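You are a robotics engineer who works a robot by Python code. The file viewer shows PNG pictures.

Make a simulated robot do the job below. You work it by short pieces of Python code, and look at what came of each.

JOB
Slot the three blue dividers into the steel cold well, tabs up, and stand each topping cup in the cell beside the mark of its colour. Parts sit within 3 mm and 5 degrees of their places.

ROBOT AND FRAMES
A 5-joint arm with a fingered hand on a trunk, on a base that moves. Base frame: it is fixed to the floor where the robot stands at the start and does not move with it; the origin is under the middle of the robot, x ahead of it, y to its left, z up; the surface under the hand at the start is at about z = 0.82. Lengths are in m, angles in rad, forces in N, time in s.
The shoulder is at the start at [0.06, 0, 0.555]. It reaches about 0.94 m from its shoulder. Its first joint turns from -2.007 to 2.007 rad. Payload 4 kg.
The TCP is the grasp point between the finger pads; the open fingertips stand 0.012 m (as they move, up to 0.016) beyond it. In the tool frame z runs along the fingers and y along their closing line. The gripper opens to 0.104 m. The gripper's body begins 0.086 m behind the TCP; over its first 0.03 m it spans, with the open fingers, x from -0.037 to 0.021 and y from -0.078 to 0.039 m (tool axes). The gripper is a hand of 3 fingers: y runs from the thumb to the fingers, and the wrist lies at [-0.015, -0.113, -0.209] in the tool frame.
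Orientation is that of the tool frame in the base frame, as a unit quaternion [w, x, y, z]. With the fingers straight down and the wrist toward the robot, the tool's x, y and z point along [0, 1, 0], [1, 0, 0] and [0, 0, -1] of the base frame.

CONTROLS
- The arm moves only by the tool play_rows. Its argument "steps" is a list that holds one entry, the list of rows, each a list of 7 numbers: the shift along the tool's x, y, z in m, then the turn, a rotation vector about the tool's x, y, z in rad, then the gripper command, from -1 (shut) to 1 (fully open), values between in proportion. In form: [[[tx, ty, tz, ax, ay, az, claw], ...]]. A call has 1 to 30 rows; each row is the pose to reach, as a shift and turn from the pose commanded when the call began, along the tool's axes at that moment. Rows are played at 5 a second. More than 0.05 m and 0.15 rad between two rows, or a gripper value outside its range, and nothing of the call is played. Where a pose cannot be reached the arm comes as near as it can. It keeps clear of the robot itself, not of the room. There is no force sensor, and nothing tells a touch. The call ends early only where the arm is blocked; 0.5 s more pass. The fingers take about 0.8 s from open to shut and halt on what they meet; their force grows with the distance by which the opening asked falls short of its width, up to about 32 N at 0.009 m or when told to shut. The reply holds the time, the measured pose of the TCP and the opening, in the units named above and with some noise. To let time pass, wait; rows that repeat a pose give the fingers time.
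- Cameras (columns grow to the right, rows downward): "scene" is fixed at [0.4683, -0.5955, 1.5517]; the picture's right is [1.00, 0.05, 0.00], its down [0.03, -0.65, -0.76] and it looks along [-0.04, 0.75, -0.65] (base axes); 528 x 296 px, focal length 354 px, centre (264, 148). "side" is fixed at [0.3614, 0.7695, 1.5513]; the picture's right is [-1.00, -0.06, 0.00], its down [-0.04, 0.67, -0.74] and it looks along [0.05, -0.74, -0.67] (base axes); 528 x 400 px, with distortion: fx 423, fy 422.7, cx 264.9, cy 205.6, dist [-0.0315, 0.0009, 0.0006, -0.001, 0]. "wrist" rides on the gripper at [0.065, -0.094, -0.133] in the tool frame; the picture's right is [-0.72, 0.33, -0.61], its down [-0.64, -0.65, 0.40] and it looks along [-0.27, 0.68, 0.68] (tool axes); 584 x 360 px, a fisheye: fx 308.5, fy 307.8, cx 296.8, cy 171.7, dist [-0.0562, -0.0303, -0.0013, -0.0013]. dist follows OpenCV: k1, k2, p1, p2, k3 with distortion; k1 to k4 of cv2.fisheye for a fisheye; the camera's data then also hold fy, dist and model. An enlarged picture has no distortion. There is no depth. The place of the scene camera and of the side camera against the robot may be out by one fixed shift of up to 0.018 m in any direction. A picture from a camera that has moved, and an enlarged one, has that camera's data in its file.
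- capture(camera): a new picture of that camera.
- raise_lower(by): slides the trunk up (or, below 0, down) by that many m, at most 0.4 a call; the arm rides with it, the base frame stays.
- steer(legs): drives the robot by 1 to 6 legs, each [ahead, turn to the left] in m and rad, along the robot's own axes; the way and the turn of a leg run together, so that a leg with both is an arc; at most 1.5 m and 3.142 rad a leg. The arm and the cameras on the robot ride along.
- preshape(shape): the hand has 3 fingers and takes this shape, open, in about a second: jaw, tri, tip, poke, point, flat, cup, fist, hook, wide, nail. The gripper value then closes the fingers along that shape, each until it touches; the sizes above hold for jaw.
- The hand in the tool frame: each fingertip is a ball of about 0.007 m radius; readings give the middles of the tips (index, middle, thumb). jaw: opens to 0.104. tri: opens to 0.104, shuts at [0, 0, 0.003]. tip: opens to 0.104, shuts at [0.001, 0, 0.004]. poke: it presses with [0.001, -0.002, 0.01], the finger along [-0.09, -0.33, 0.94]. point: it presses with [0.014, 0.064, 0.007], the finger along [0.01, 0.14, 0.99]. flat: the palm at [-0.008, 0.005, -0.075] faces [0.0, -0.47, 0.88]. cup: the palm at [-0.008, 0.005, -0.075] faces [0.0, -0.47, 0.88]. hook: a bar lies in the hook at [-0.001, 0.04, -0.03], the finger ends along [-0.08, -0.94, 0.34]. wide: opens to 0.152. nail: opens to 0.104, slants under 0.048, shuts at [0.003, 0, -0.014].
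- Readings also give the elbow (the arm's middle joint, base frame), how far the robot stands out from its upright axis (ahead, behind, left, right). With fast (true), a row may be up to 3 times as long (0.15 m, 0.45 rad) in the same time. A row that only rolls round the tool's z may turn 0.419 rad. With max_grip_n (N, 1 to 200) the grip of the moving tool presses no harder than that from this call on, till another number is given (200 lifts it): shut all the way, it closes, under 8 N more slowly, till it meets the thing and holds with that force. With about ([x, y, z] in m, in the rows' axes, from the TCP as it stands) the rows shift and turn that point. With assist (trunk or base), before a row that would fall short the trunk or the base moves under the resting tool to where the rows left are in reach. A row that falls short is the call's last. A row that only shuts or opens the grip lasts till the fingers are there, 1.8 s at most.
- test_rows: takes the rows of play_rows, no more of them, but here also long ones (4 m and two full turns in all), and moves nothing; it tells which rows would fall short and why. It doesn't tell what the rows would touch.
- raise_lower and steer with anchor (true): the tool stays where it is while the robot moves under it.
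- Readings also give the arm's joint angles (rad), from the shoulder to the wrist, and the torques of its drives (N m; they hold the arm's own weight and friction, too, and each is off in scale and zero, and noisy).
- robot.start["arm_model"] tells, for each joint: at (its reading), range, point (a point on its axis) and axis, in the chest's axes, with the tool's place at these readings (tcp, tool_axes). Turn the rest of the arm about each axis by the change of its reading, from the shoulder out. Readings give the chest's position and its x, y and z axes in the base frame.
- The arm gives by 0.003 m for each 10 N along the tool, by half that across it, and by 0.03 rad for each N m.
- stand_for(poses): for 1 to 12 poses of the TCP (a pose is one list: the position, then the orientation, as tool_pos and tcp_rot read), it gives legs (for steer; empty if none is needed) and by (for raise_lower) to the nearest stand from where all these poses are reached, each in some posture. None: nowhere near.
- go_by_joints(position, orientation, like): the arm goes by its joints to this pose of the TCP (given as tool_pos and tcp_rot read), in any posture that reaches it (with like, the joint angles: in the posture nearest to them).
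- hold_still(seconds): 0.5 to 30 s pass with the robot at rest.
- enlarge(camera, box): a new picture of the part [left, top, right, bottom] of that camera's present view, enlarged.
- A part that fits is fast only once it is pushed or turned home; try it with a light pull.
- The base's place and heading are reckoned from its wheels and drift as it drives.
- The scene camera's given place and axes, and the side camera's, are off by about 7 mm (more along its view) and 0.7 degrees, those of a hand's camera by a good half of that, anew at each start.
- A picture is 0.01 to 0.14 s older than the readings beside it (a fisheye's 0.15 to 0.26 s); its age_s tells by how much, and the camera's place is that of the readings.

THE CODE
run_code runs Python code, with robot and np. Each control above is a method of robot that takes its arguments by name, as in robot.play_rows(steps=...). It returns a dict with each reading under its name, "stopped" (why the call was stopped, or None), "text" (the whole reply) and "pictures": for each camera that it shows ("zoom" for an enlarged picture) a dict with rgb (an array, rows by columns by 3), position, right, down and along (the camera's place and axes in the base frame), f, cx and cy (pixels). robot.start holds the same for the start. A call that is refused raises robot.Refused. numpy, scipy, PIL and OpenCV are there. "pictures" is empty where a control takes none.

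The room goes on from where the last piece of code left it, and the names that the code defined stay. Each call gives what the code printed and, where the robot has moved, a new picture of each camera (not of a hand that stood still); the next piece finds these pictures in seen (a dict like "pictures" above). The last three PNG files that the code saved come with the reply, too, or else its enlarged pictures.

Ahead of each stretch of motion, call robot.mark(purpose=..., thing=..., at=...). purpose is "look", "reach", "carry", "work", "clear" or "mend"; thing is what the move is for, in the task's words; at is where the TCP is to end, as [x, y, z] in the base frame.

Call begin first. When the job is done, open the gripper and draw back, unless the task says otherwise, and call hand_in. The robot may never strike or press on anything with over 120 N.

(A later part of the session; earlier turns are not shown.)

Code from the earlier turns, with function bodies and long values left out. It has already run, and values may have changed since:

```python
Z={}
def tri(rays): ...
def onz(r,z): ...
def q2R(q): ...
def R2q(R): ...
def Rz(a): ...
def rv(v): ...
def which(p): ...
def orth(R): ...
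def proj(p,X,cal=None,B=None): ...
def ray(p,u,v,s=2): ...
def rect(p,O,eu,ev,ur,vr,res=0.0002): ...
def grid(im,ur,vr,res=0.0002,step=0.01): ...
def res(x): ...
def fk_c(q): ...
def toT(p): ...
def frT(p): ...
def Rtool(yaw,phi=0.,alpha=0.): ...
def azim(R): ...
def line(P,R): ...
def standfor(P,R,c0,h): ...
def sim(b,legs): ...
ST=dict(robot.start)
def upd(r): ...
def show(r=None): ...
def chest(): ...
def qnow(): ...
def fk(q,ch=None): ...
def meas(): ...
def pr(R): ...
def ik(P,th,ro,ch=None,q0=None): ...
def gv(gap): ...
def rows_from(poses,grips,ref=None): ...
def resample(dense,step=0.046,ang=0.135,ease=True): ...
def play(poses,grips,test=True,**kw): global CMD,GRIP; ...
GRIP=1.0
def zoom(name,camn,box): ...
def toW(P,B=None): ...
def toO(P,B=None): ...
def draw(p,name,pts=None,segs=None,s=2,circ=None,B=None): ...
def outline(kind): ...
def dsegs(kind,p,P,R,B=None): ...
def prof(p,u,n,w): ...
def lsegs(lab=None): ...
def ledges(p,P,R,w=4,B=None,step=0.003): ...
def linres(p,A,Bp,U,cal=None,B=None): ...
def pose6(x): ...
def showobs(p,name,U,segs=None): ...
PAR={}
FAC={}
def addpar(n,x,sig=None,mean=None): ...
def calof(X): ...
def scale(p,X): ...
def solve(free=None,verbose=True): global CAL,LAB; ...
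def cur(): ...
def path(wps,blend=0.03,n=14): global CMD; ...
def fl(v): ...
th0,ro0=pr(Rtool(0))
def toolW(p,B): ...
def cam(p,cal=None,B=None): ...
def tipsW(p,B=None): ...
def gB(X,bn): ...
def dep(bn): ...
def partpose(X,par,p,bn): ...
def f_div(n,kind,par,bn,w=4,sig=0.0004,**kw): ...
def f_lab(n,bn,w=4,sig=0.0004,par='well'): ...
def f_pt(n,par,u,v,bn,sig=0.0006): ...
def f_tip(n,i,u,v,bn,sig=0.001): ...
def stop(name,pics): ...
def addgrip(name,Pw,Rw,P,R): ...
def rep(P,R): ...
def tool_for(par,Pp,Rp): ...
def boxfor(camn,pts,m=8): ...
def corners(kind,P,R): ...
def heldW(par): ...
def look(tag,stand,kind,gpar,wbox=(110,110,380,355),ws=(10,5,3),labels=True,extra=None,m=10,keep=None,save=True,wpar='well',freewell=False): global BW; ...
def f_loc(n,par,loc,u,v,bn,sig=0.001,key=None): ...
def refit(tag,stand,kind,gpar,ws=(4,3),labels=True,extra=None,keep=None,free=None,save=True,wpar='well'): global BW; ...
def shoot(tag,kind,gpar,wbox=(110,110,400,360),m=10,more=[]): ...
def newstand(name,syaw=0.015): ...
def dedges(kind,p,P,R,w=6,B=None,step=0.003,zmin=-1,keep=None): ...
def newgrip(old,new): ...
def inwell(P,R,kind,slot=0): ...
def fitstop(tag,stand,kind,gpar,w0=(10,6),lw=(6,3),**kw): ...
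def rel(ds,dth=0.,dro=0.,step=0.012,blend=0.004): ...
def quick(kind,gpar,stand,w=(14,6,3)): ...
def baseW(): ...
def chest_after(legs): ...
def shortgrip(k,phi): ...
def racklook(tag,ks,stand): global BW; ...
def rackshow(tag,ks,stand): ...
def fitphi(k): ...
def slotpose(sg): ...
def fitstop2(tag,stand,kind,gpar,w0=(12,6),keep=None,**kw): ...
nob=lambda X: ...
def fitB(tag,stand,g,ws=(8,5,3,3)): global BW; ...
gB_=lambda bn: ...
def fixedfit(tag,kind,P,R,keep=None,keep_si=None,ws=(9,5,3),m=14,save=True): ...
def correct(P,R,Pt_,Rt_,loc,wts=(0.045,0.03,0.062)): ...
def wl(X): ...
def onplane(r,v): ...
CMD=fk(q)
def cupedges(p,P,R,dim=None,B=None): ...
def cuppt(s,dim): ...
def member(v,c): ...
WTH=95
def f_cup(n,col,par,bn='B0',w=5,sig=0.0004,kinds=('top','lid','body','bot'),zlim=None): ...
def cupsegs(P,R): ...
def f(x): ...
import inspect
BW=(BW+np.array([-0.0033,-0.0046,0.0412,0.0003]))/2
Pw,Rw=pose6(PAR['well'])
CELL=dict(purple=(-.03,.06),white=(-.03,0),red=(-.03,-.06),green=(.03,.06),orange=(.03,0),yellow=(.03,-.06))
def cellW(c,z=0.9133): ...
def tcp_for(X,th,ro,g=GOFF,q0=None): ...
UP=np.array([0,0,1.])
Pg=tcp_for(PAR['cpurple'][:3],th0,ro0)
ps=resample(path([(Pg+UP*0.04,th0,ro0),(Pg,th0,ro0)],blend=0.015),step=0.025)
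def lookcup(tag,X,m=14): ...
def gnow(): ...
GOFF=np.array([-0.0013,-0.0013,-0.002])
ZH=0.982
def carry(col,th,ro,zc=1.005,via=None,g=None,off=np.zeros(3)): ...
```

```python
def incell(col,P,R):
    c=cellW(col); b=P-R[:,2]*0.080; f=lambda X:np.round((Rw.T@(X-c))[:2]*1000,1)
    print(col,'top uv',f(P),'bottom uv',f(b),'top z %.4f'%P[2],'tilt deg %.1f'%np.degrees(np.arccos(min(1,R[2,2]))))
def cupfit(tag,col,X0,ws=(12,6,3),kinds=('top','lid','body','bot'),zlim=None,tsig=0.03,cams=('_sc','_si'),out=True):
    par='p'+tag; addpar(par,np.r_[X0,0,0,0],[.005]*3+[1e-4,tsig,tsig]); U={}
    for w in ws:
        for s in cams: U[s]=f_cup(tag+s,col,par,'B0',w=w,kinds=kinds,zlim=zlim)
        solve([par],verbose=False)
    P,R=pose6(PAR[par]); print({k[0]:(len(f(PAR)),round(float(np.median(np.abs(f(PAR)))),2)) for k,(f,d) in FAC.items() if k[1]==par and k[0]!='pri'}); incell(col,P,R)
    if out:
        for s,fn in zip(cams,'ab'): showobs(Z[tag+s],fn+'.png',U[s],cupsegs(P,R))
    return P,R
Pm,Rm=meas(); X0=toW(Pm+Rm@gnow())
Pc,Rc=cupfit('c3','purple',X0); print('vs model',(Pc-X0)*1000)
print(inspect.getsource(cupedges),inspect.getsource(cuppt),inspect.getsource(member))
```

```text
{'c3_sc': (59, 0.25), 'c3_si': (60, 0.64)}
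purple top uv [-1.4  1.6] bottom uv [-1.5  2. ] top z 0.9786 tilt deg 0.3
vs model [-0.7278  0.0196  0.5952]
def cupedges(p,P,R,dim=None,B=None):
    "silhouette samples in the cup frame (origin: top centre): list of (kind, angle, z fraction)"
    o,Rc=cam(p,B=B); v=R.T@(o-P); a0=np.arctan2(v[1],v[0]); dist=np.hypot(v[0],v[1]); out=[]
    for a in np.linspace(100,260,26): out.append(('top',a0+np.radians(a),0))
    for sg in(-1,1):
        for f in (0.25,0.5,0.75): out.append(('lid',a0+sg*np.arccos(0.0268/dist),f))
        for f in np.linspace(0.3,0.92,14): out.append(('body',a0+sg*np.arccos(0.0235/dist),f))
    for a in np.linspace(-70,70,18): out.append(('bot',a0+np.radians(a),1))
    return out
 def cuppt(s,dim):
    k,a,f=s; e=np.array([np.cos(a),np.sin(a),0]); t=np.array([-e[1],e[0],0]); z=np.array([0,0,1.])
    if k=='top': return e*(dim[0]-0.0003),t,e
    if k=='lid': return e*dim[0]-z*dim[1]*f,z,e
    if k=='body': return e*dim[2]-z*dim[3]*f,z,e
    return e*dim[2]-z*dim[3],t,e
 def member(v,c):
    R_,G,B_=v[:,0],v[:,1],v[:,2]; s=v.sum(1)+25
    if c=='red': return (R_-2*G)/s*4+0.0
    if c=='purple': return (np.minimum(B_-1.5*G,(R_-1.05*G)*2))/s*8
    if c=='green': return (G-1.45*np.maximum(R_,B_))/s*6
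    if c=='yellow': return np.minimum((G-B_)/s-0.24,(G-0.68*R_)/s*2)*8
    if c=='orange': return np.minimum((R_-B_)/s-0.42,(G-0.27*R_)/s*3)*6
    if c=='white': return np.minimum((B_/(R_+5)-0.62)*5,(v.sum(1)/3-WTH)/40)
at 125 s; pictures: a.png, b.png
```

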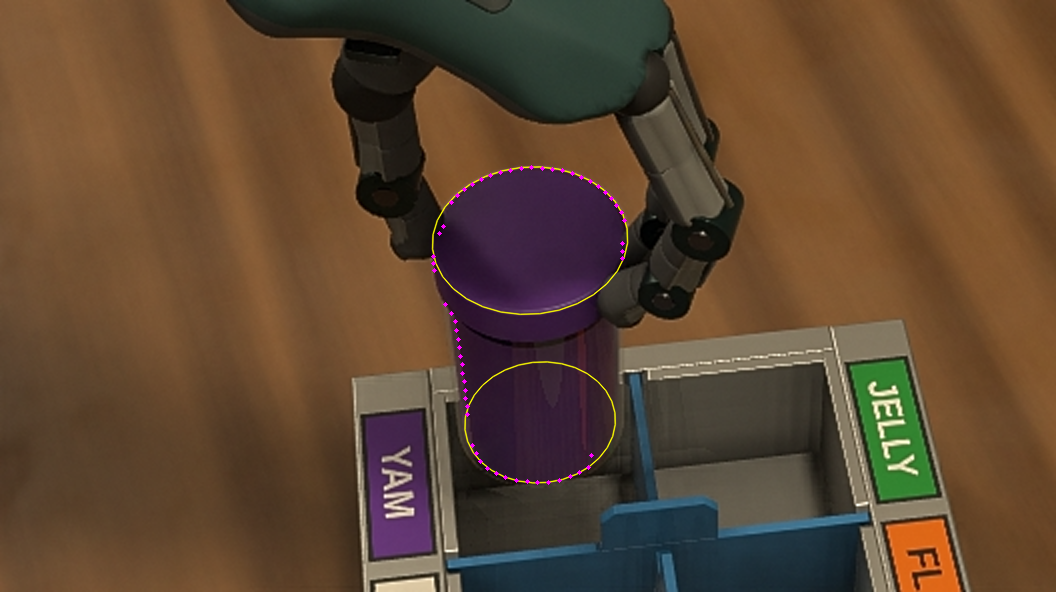

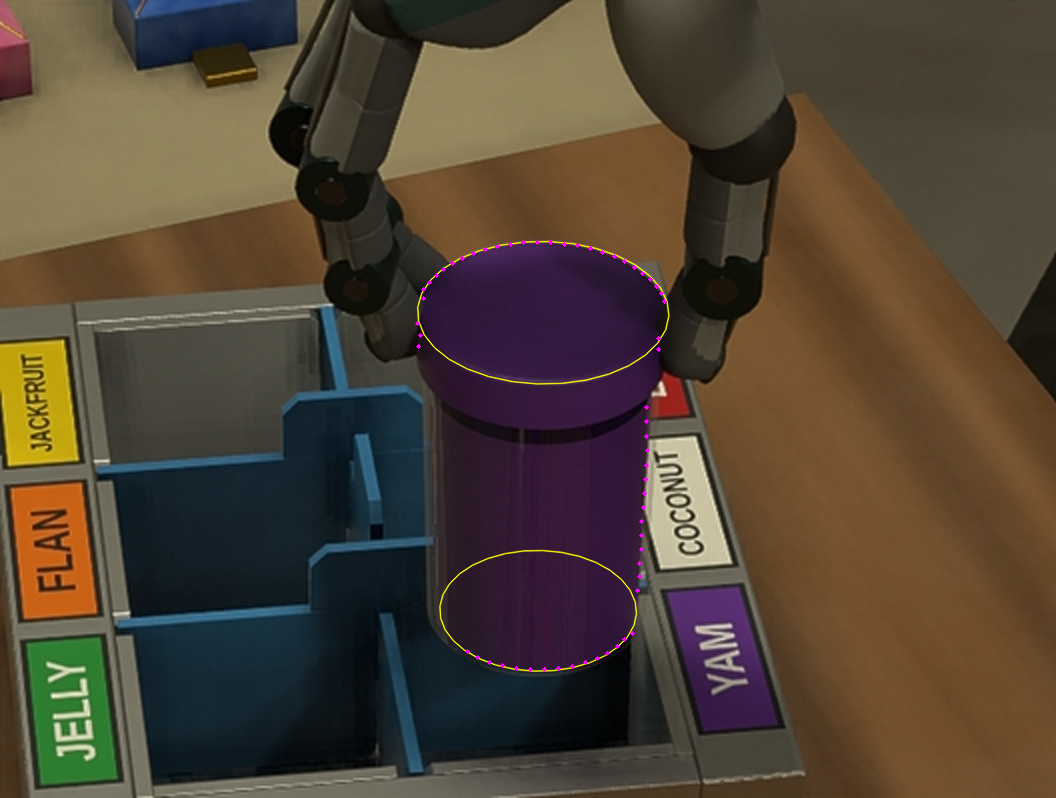

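```python
ZS=0.9133
def lower(col,Pc,Rc,dz=0.0,step=0.018):
    c=cellW(col,ZS+dz); mid=Pc-Rc[:,2]*0.05; d=np.r_[(c-mid)[:2],c[2]-Pc[2]]; print('move',d*1000)
    return play(rel([np.r_[d[:2],-0.008],d],step=step,blend=0.004),-1.0)
r=lower('purple',Pc,Rc)
lookcup('c4',cellW('purple',ZS+0.02),6)
Pc,Rc=cupfit('c4','purple',cellW('purple'),zlim=0.885)
print(ST['joint torques'])
```

```text
move [  1.7498  -1.5569 -65.2638]
t 126.8 rows 5 stopped None pos [ 0.4086 -0.0951  0.913 ] err mm [ 1.0133 -0.175   2.3638] rot err [ 0.0029 -0.0004 -0.0033] gap 0.0439
{'c4_sc': (32, 0.26), 'c4_si': (34, 0.39)}
purple top uv [-0.3  0.7] bottom uv [-0.   0.2] top z 0.9146 tilt deg 0.5
[0.13, -13.37, -0.57, -4.79, 0.05, -0.45, -0.02]
at 127 s; pictures: scene, wrist, side, a.png, b.png
```

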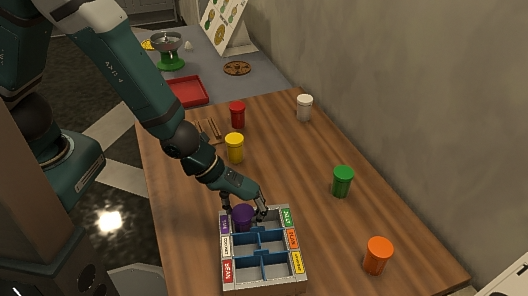

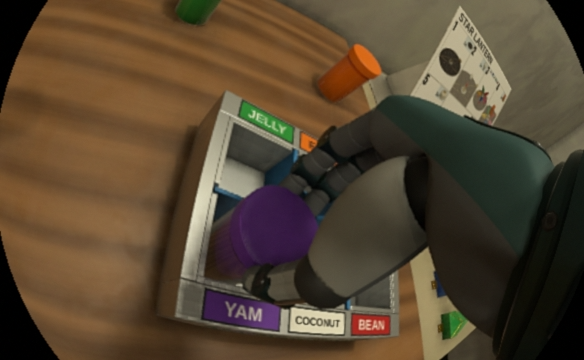

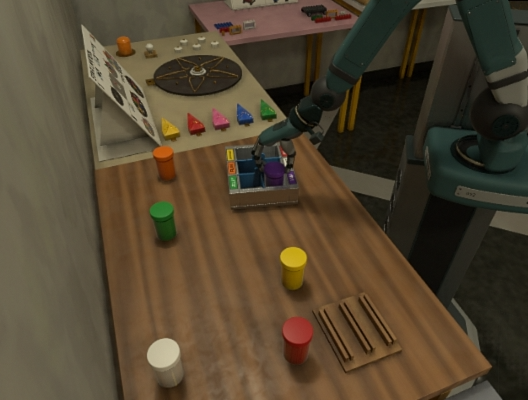

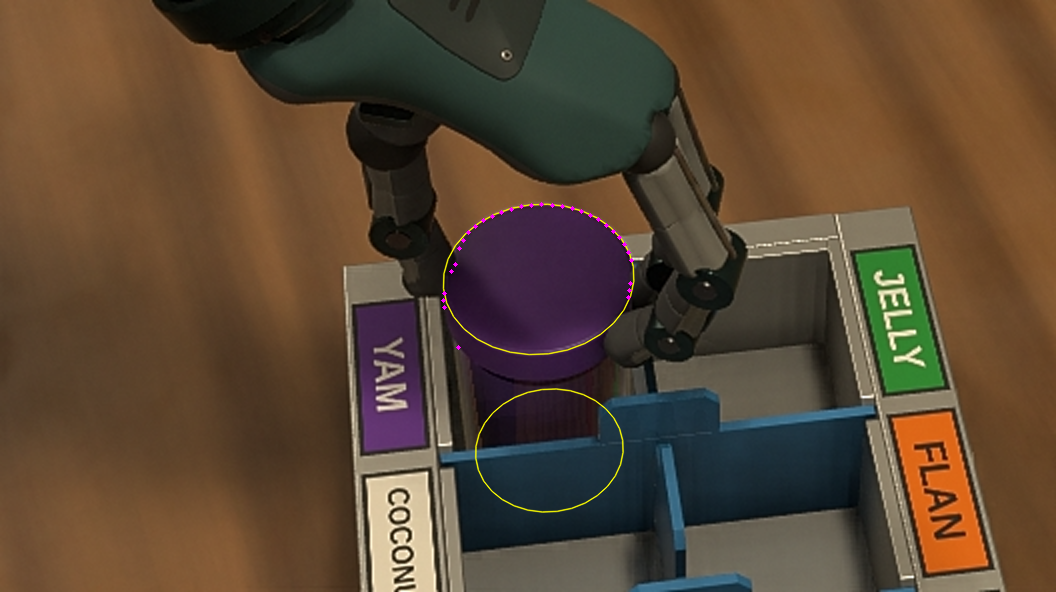

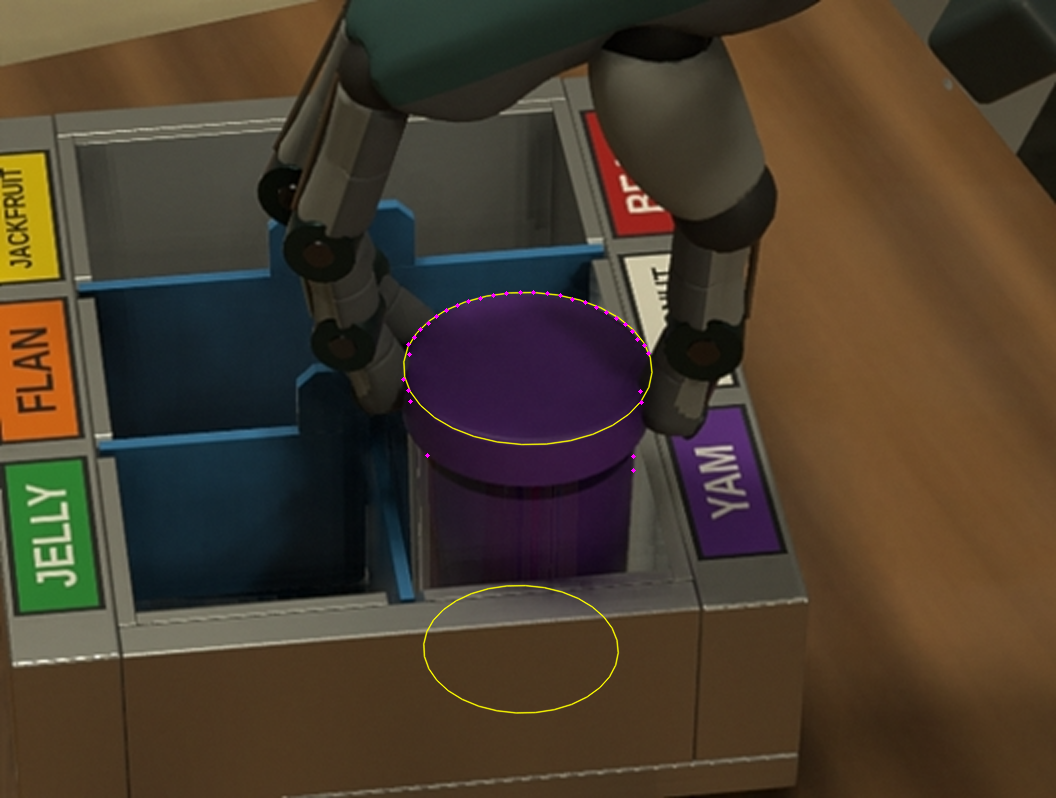

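```python
def release(col,dz=-0.001,gap=0.064,rise=0.03):
    P,th,ro,q=cur()
    robot.mark(purpose='clear',thing=col+' topping cup',at=fl(P+UP*rise))
    ps=rel([[0,0,dz]]); 
    return play([ps[-1]]*3,[-1.0,gv(gap),gv(gap)],test=False)
def reach(col,th,ro,zc=0.965,gap0=0.064,gap=0.074,hov=0.03):
    P,th1,ro1,q=cur(); Pg=tcp_for(PAR['c'+col][:3],th,ro,g=GOFF)
    robot.mark(purpose='reach',thing=col+' topping cup',at=fl(Pg))
    w=[(np.r_[P[:2],zc],th1,ro1),(np.r_[Pg[:2],zc],th,ro),(Pg+UP*hov,th,ro)]
    ps=resample(path(w,blend=[0.028,0.03]),step=0.046)
    gs=[gv(gap0) if (p[0][2]<P[2]+0.03 and i<3) else gv(gap) for i,p in enumerate(ps)]
    return play(ps,gs)
r=release('purple')
print(np.array(ST['fingertips']))
lookcup('c5',cellW('purple',ZS+0.02),6)
Pc,Rc=cupfit('c5','purple',cellW('purple'),zlim=0.885,kinds=('top','lid'),tsig=0.003)
```

```text
t 128.1 rows 3 stopped None pos [ 0.4063 -0.0944  0.911 ] err mm [-2.3  0.7 -1. ] rot err [ 0.0001 -0.0001  0.0006] gap 0.0649
[[ 0.0061  0.039   0.004 ]
 [-0.0107  0.0392  0.0035]
 [ 0.0002 -0.04    0.0025]]
{'c5_sc': (32, 0.2), 'c5_si': (32, 0.25)}
purple top uv [-0.   0.5] bottom uv [-0.   0.5] top z 0.9146 tilt deg 0.0
at 128 s; pictures: scene, wrist, side, a.png, b.png
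```

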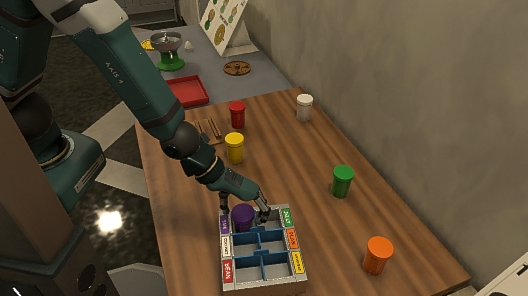

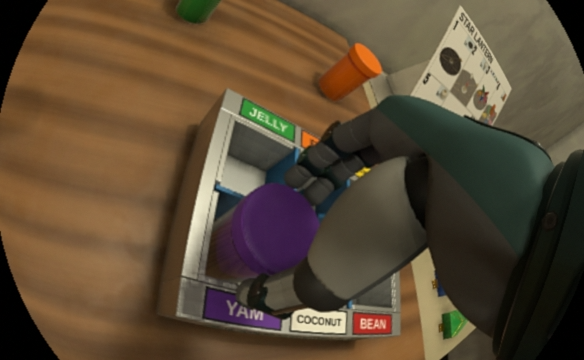

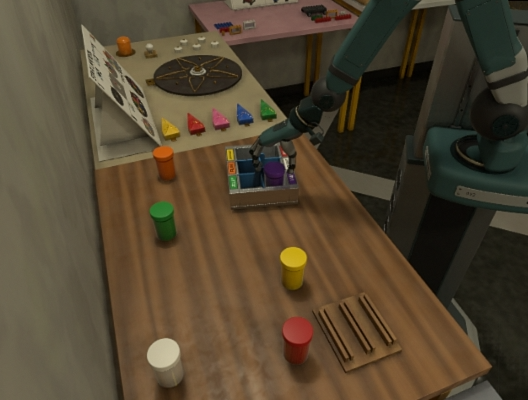

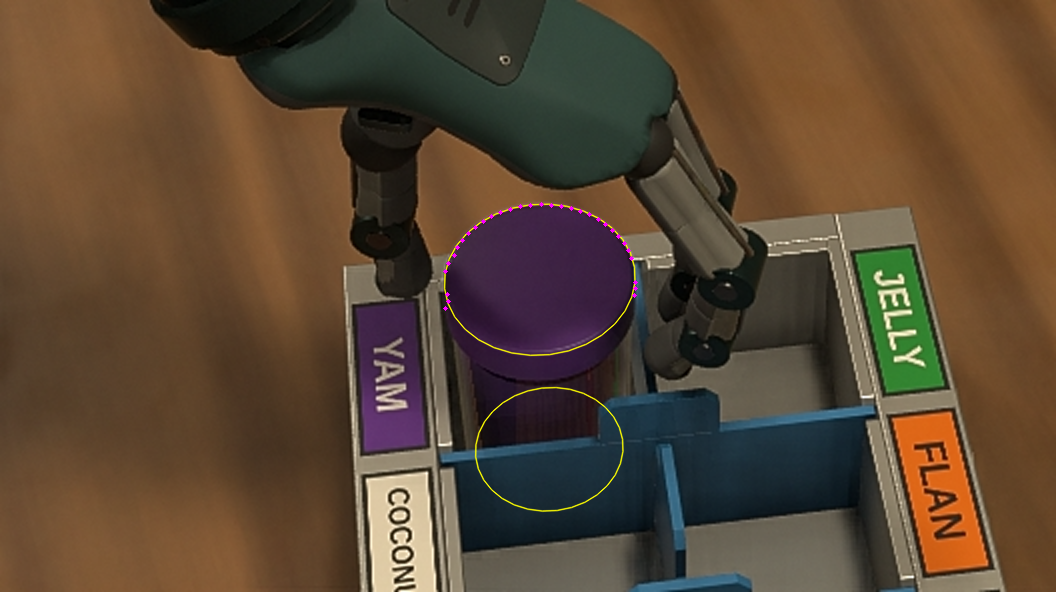

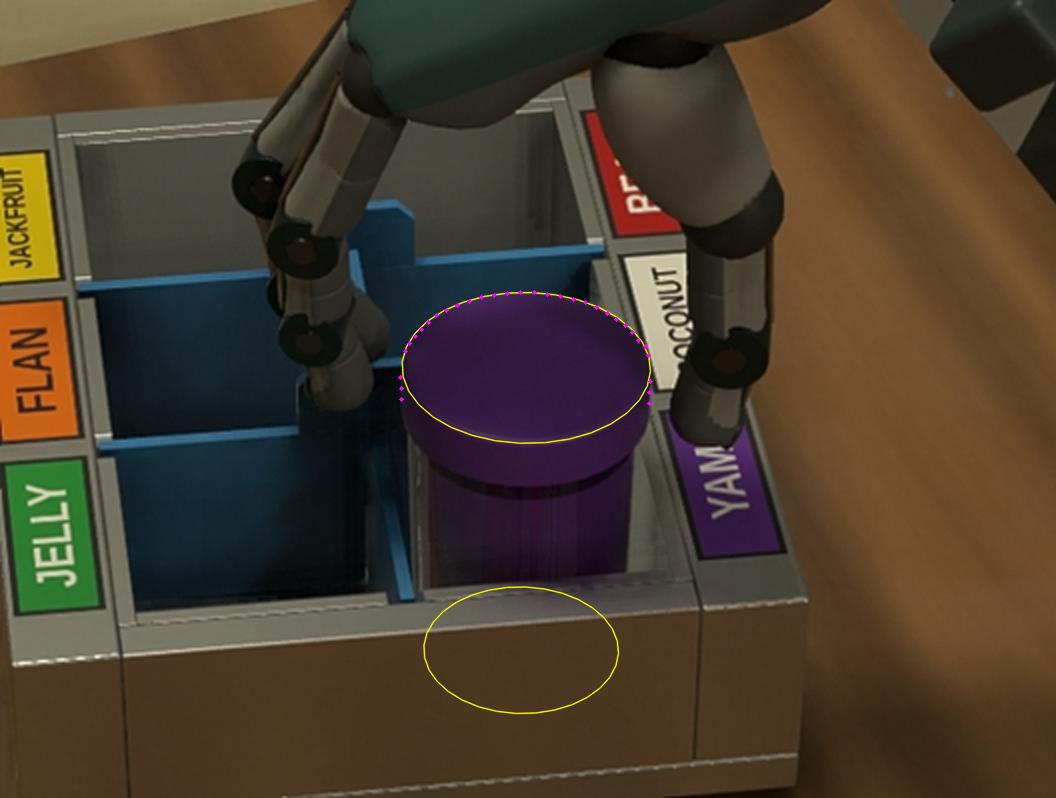

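```python
ZS=0.9146
def cellW(c,z=0.9146):
    X=Pw+Rw@np.array([*CELL[c],0]); X[2]=z; return X
print(toT(PAR['cwhite'][:3]))
r=reach('white',th0,ro0)
def preview(tag,col):
    lookcup(tag,PAR['c'+col][:3]+UP*0.02,4)
    for s,fn in (('_sc','a.png'),('_si','b.png')): draw(Z[tag+s],fn,circ=[(t,0.007) for t in tipsW(Z[tag+s],BW)],segs=cupsegs(*pose6(PAR['c'+col])),B=BW)
    P,R=meas(); print('cup in tool',(Rz(BW[2])@R).T@(PAR['c'+col][:3]-toW(P)))
preview('c6','white')
```

```text
[0.6884 0.1493]
t 131.4 rows 14 stopped None pos [0.5855 0.4042 0.9321] err mm [-0.4244  1.1472  1.7926] rot err [ 0.0001 -0.      0.0011] gap 0.0755
cup in tool [-0.0025 -0.0016  0.0298]
at 131 s; pictures: scene, wrist, side, a.png, b.png
```

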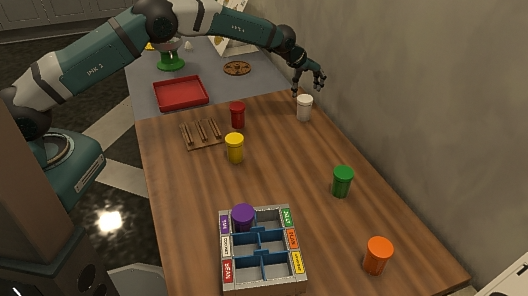

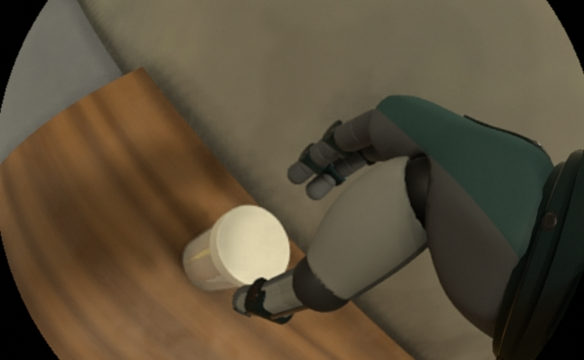

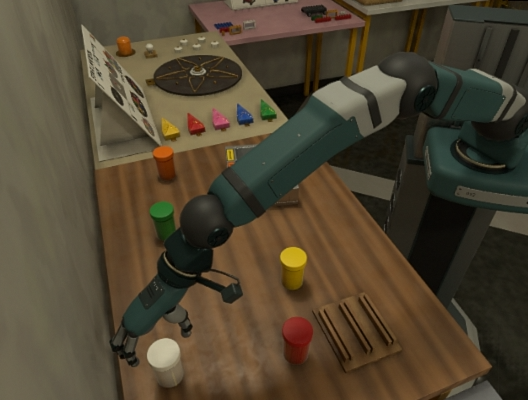

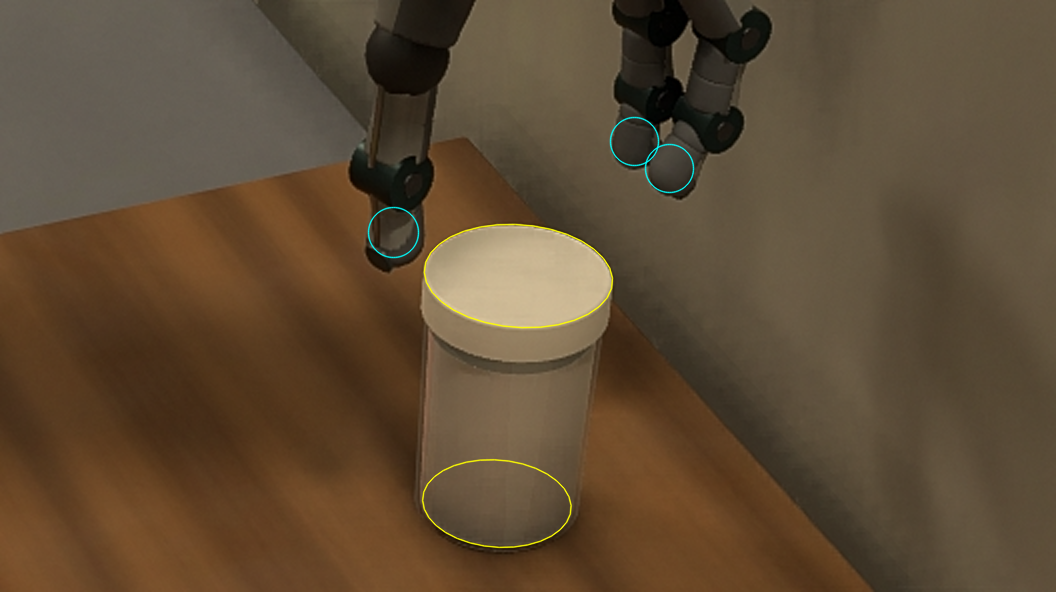

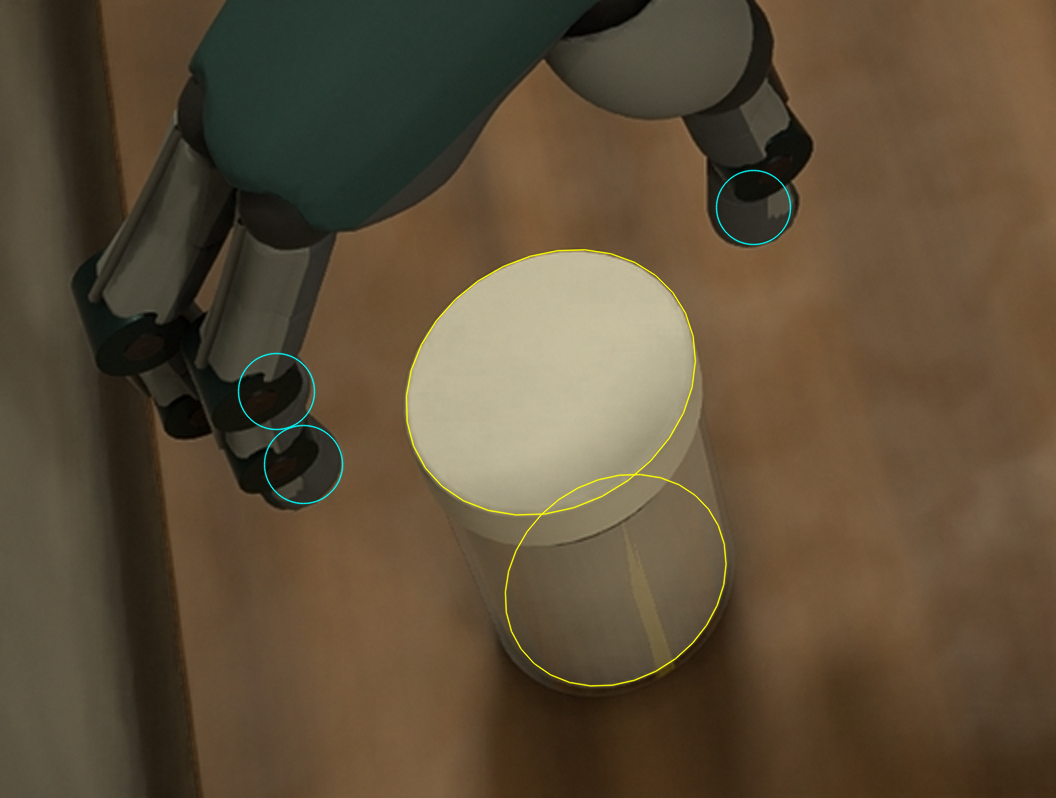

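```python
def grab(col,th,ro,off=np.zeros(3)):
    Pg=tcp_for(PAR['c'+col][:3]+off,th,ro,g=GOFF)
    ps=resample(path([(Pg,th,ro)]),step=0.018)
    r=play(ps,GRIP)
    P,R=meas(); print('cup in tool',(Rz(BW[2])@R).T@(PAR['c'+col][:3]-toW(P)))
    if r is None or np.linalg.norm(P-Pg)>0.004: print('not closing'); return None
    r=play([CMD],[-1.0],test=False,max_grip_n=12); print(np.array(ST['fingertips'])); return r
r=grab('white',th0,ro0)
preview('c7','white')
```

```text
t 132.3 rows 3 stopped None pos [0.5864 0.4028 0.8987] err mm [ 0.4752 -0.2527 -1.6074] rot err [-0.0019 -0.0035  0.0014] gap 0.0755
cup in tool [-0.0008 -0.0016 -0.0036]
t 134.0 rows 1 stopped None pos [0.5863 0.4026 0.8989] err mm [ 0.3752 -0.4527 -1.4074] rot err [-0.0019 -0.0035 -0.0004] gap 0.0449
[[ 0.0063  0.0291  0.0044]
 [-0.0114  0.0276  0.0041]
 [ 0.0005 -0.0326  0.0028]]
cup in tool [-0.0007 -0.0014 -0.0034]
at 134 s; pictures: scene, wrist, side, a.png, b.png
```

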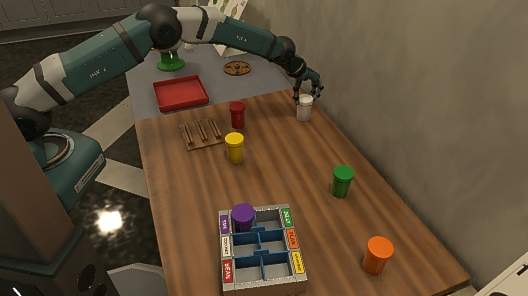

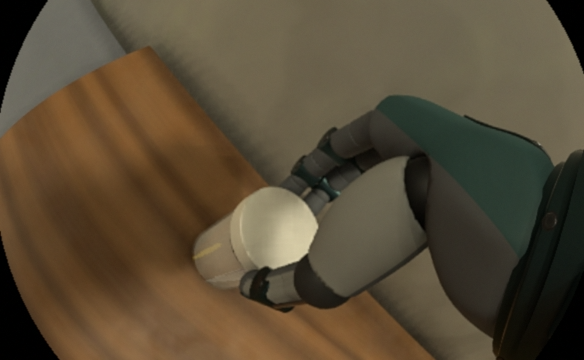

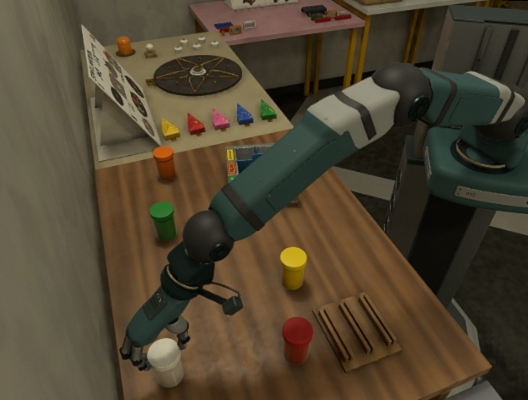

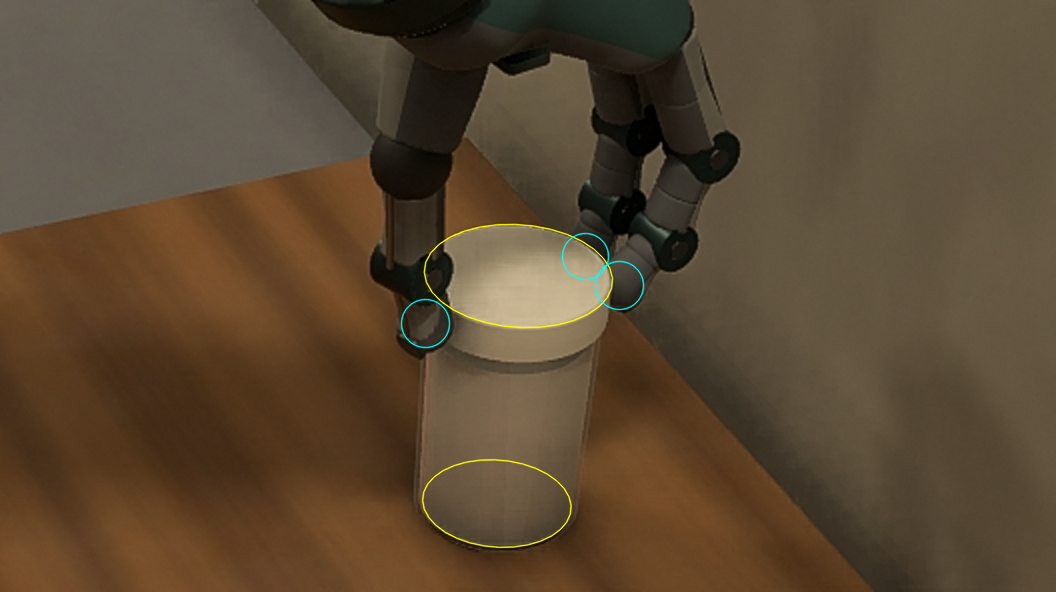

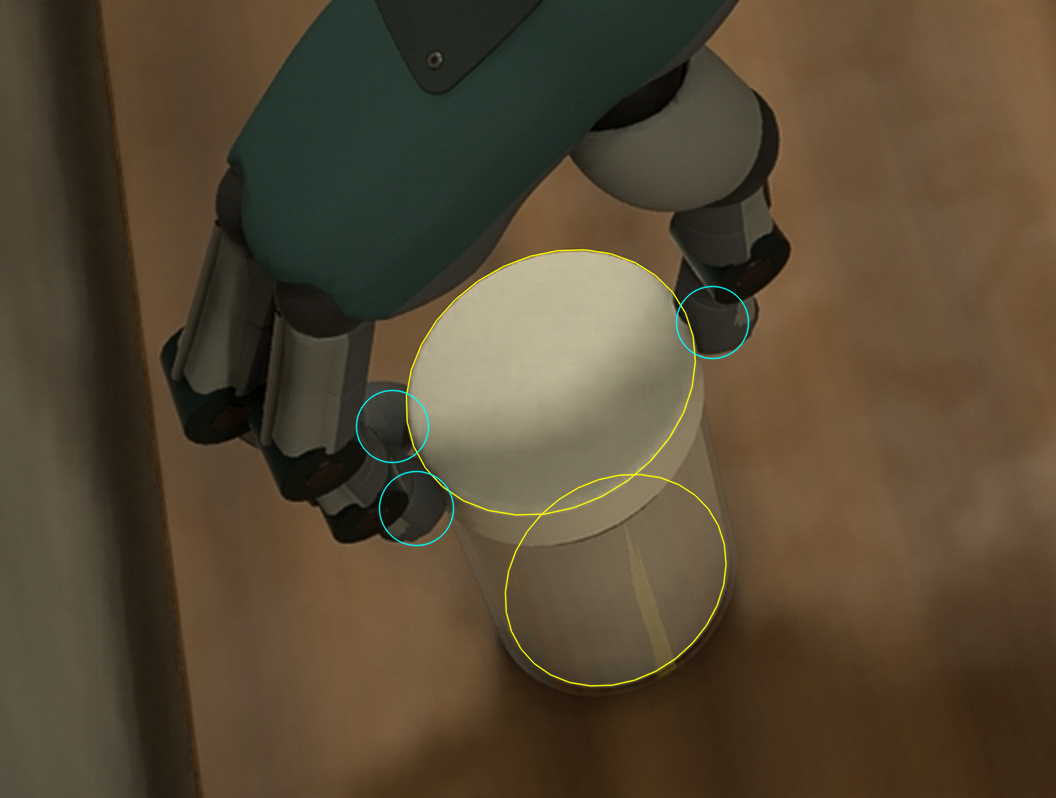

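```python
ZH=1.003
r=carry('white',th0,ro0,zc=1.02)
print(np.array(ST['fingertips']))
lookcup('c8',cellW('white',ZH),6)
Pm,Rm=meas(); X0=toW(Pm+Rm@gnow())
print(WTH)
Pc,Rc=cupfit('c8','white',X0); print('vs model',(Pc-X0)*1000)
```

```text
t 138.3 rows 18 stopped None pos [ 0.4143 -0.1526  1.0017] err mm [-1.2175  1.5157  0.7743] rot err [ 0.0073  0.0001 -0.0059] gap 0.0444
[[ 0.0062  0.0283  0.0036]
 [-0.0114  0.0266  0.0035]
 [ 0.0005 -0.0326  0.0028]]
95
{'c8_sc': (20, 0.21), 'c8_si': (26, 0.43)}
white top uv [-3.8  2.4] bottom uv [-0.8  1. ] top z 1.0047 tilt deg 2.3
vs model [-2.4555  0.0233  0.9442]
at 138 s; pictures: scene, wrist, side, a.png, b.png
```

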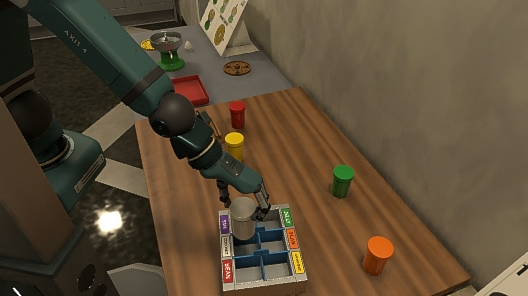

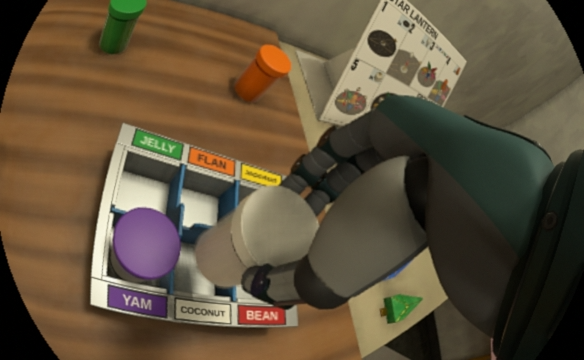

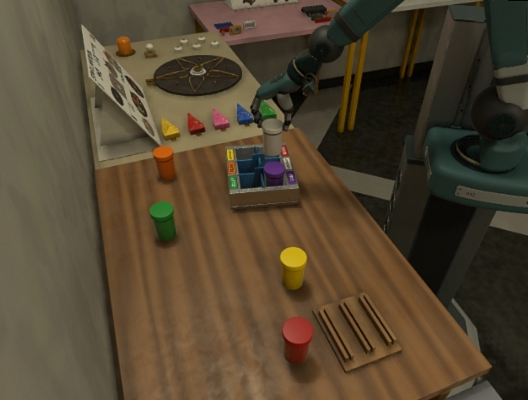

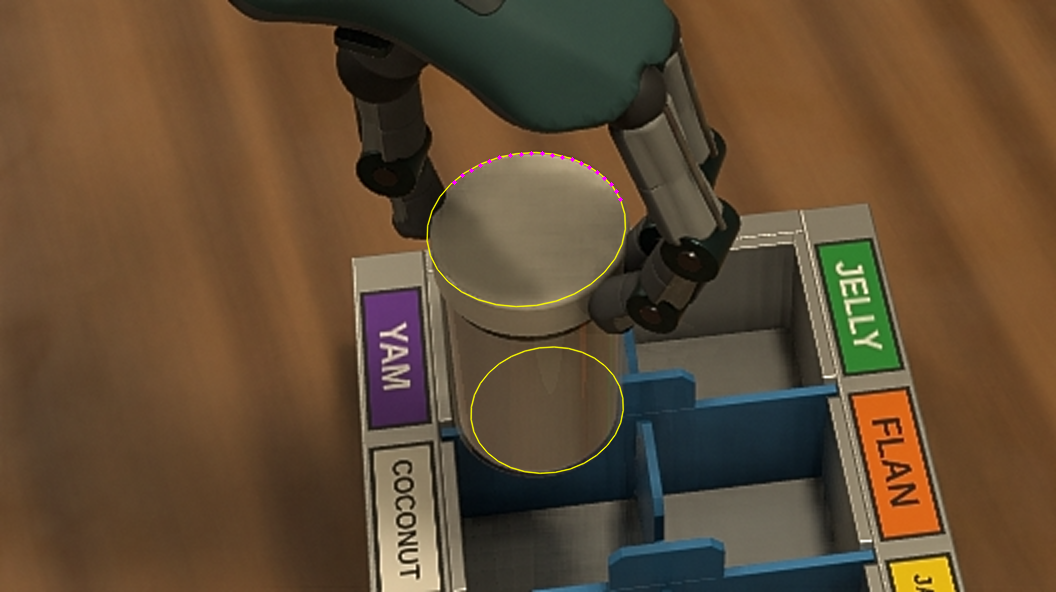

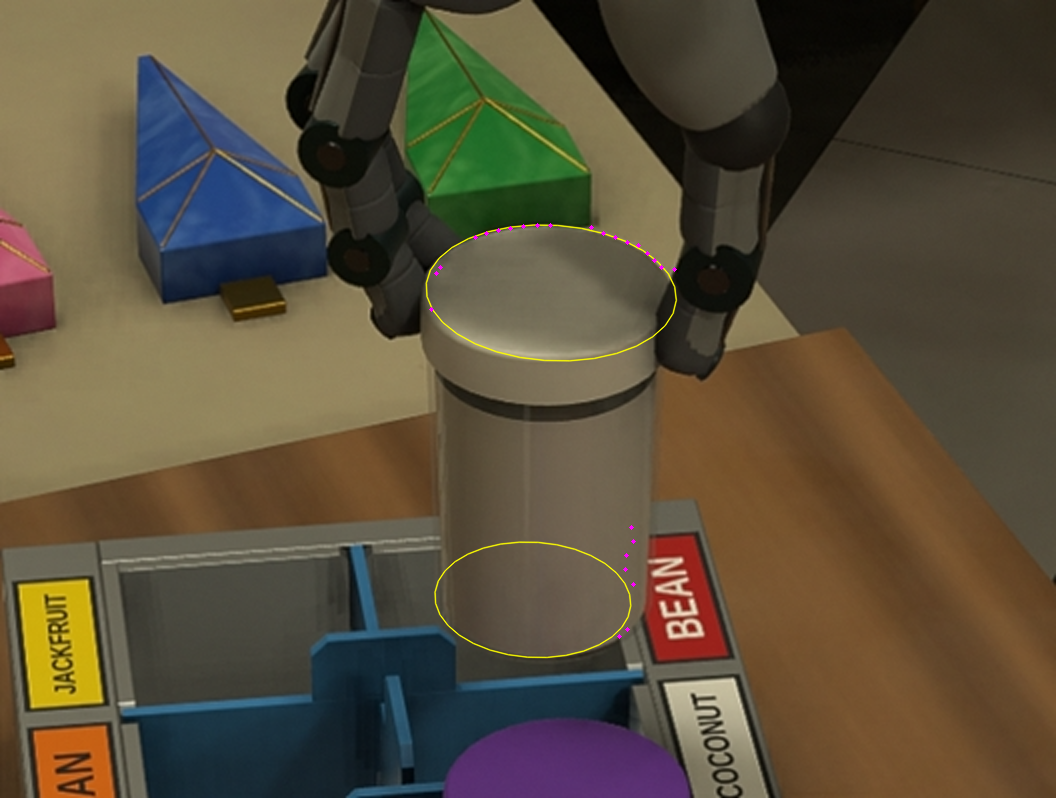

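```python
Pc,Rc=cupfit('c8','white',X0,kinds=('top',),tsig=0.002,ws=(7,4,2),out=False); print('vs model',(Pc-X0)*1000)
def outline(P,R):
    a=np.linspace(0,2*np.pi,49); out=[]
    for r_,z,sl in((0.0269,0,slice(None)),(0.0269,-0.012,slice(None)),(0.0245,-0.080,slice(None))):
        c=P+np.c_[r_*np.cos(a),r_*np.sin(a),np.full(49,z)]@R.T; out+=list(zip(c[:-1],c[1:]))[::2]
    return out
def bright(p,g=1.5):
    p=dict(p); p['rgb']=np.clip(np.asarray(p['rgb'],float)*g,0,255).astype(np.uint8); return p
for s,fn in (('_sc','a.png'),('_si','b.png')): draw(bright(Z['c8'+s]),fn,segs=outline(Pc,Rc))
```

```text
{'c8_sc': (21, 0.09), 'c8_si': (14, 0.2)}
white top uv [-3.   1.9] bottom uv [-3.   1.9] top z 1.0048 tilt deg 0.0
vs model [-1.6091 -0.3042  1.0219]
at 138 s; pictures: a.png, b.png
```

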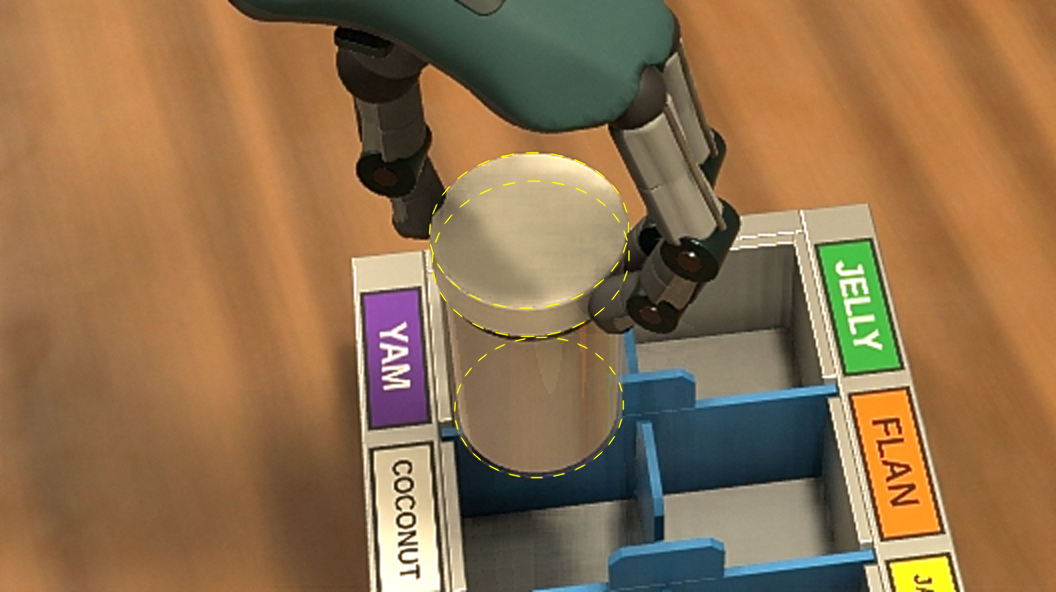

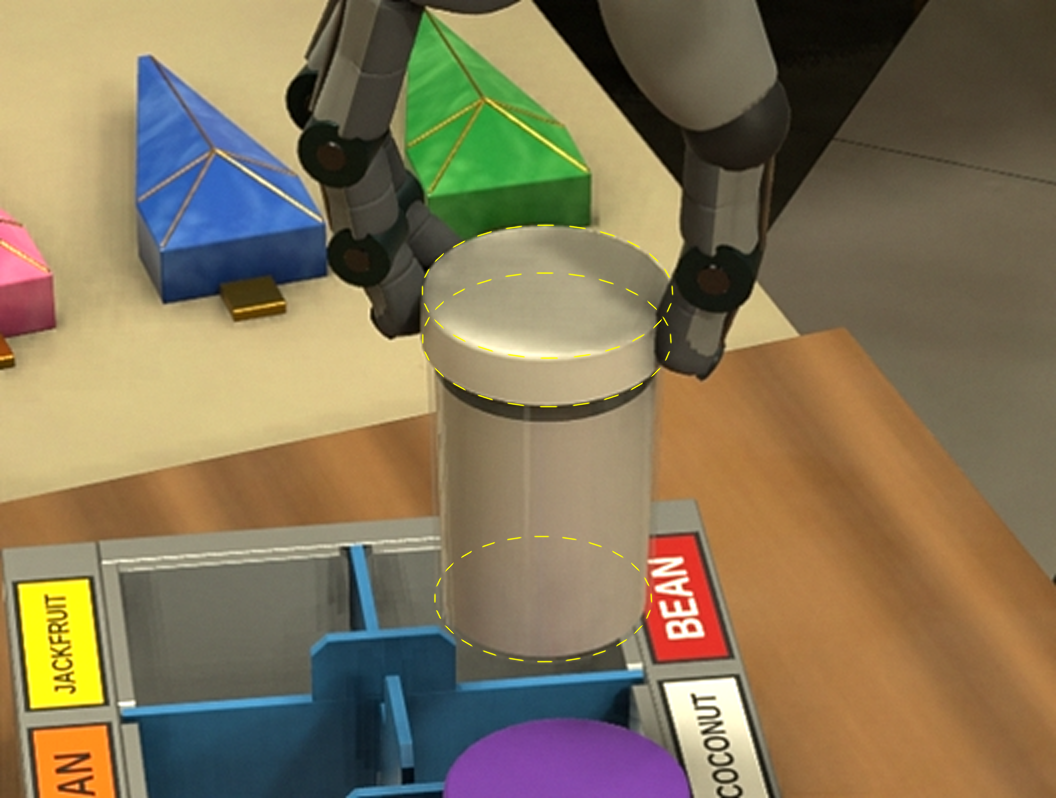

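```python
r=lower('white',Pc,Rc,dz=0.0003,step=0.022)
lookcup('c9',cellW('white',ZS+0.02),6)
Pc,Rc=cupfit('c9','white',cellW('white'),kinds=('top',),tsig=0.002,ws=(9,5,2),out=False)
for s,fn in (('_sc','a.png'),('_si','b.png')): draw(bright(Z['c9'+s]),fn,segs=outline(Pc,Rc))
print(ST['joint torques'])
```

```text
move [  3.2959  -1.278  -89.8918]
t 139.9 rows 6 stopped None pos [ 0.4172 -0.1583  0.9112] err mm [-0.3426 -4.2924 -0.6082] rot err [-0.0039  0.002  -0.0004] gap 0.0433
{'c9_sc': (17, 0.24), 'c9_si': (7, 0.11)}
white top uv [-0.9 -3. ] bottom uv [-0.9 -3. ] top z 0.9148 tilt deg 0.0
[0.57, -13.35, -0.68, -4.76, 0.07, -0.65, -0.04]
at 140 s; pictures: scene, wrist, side, a.png, b.png
```

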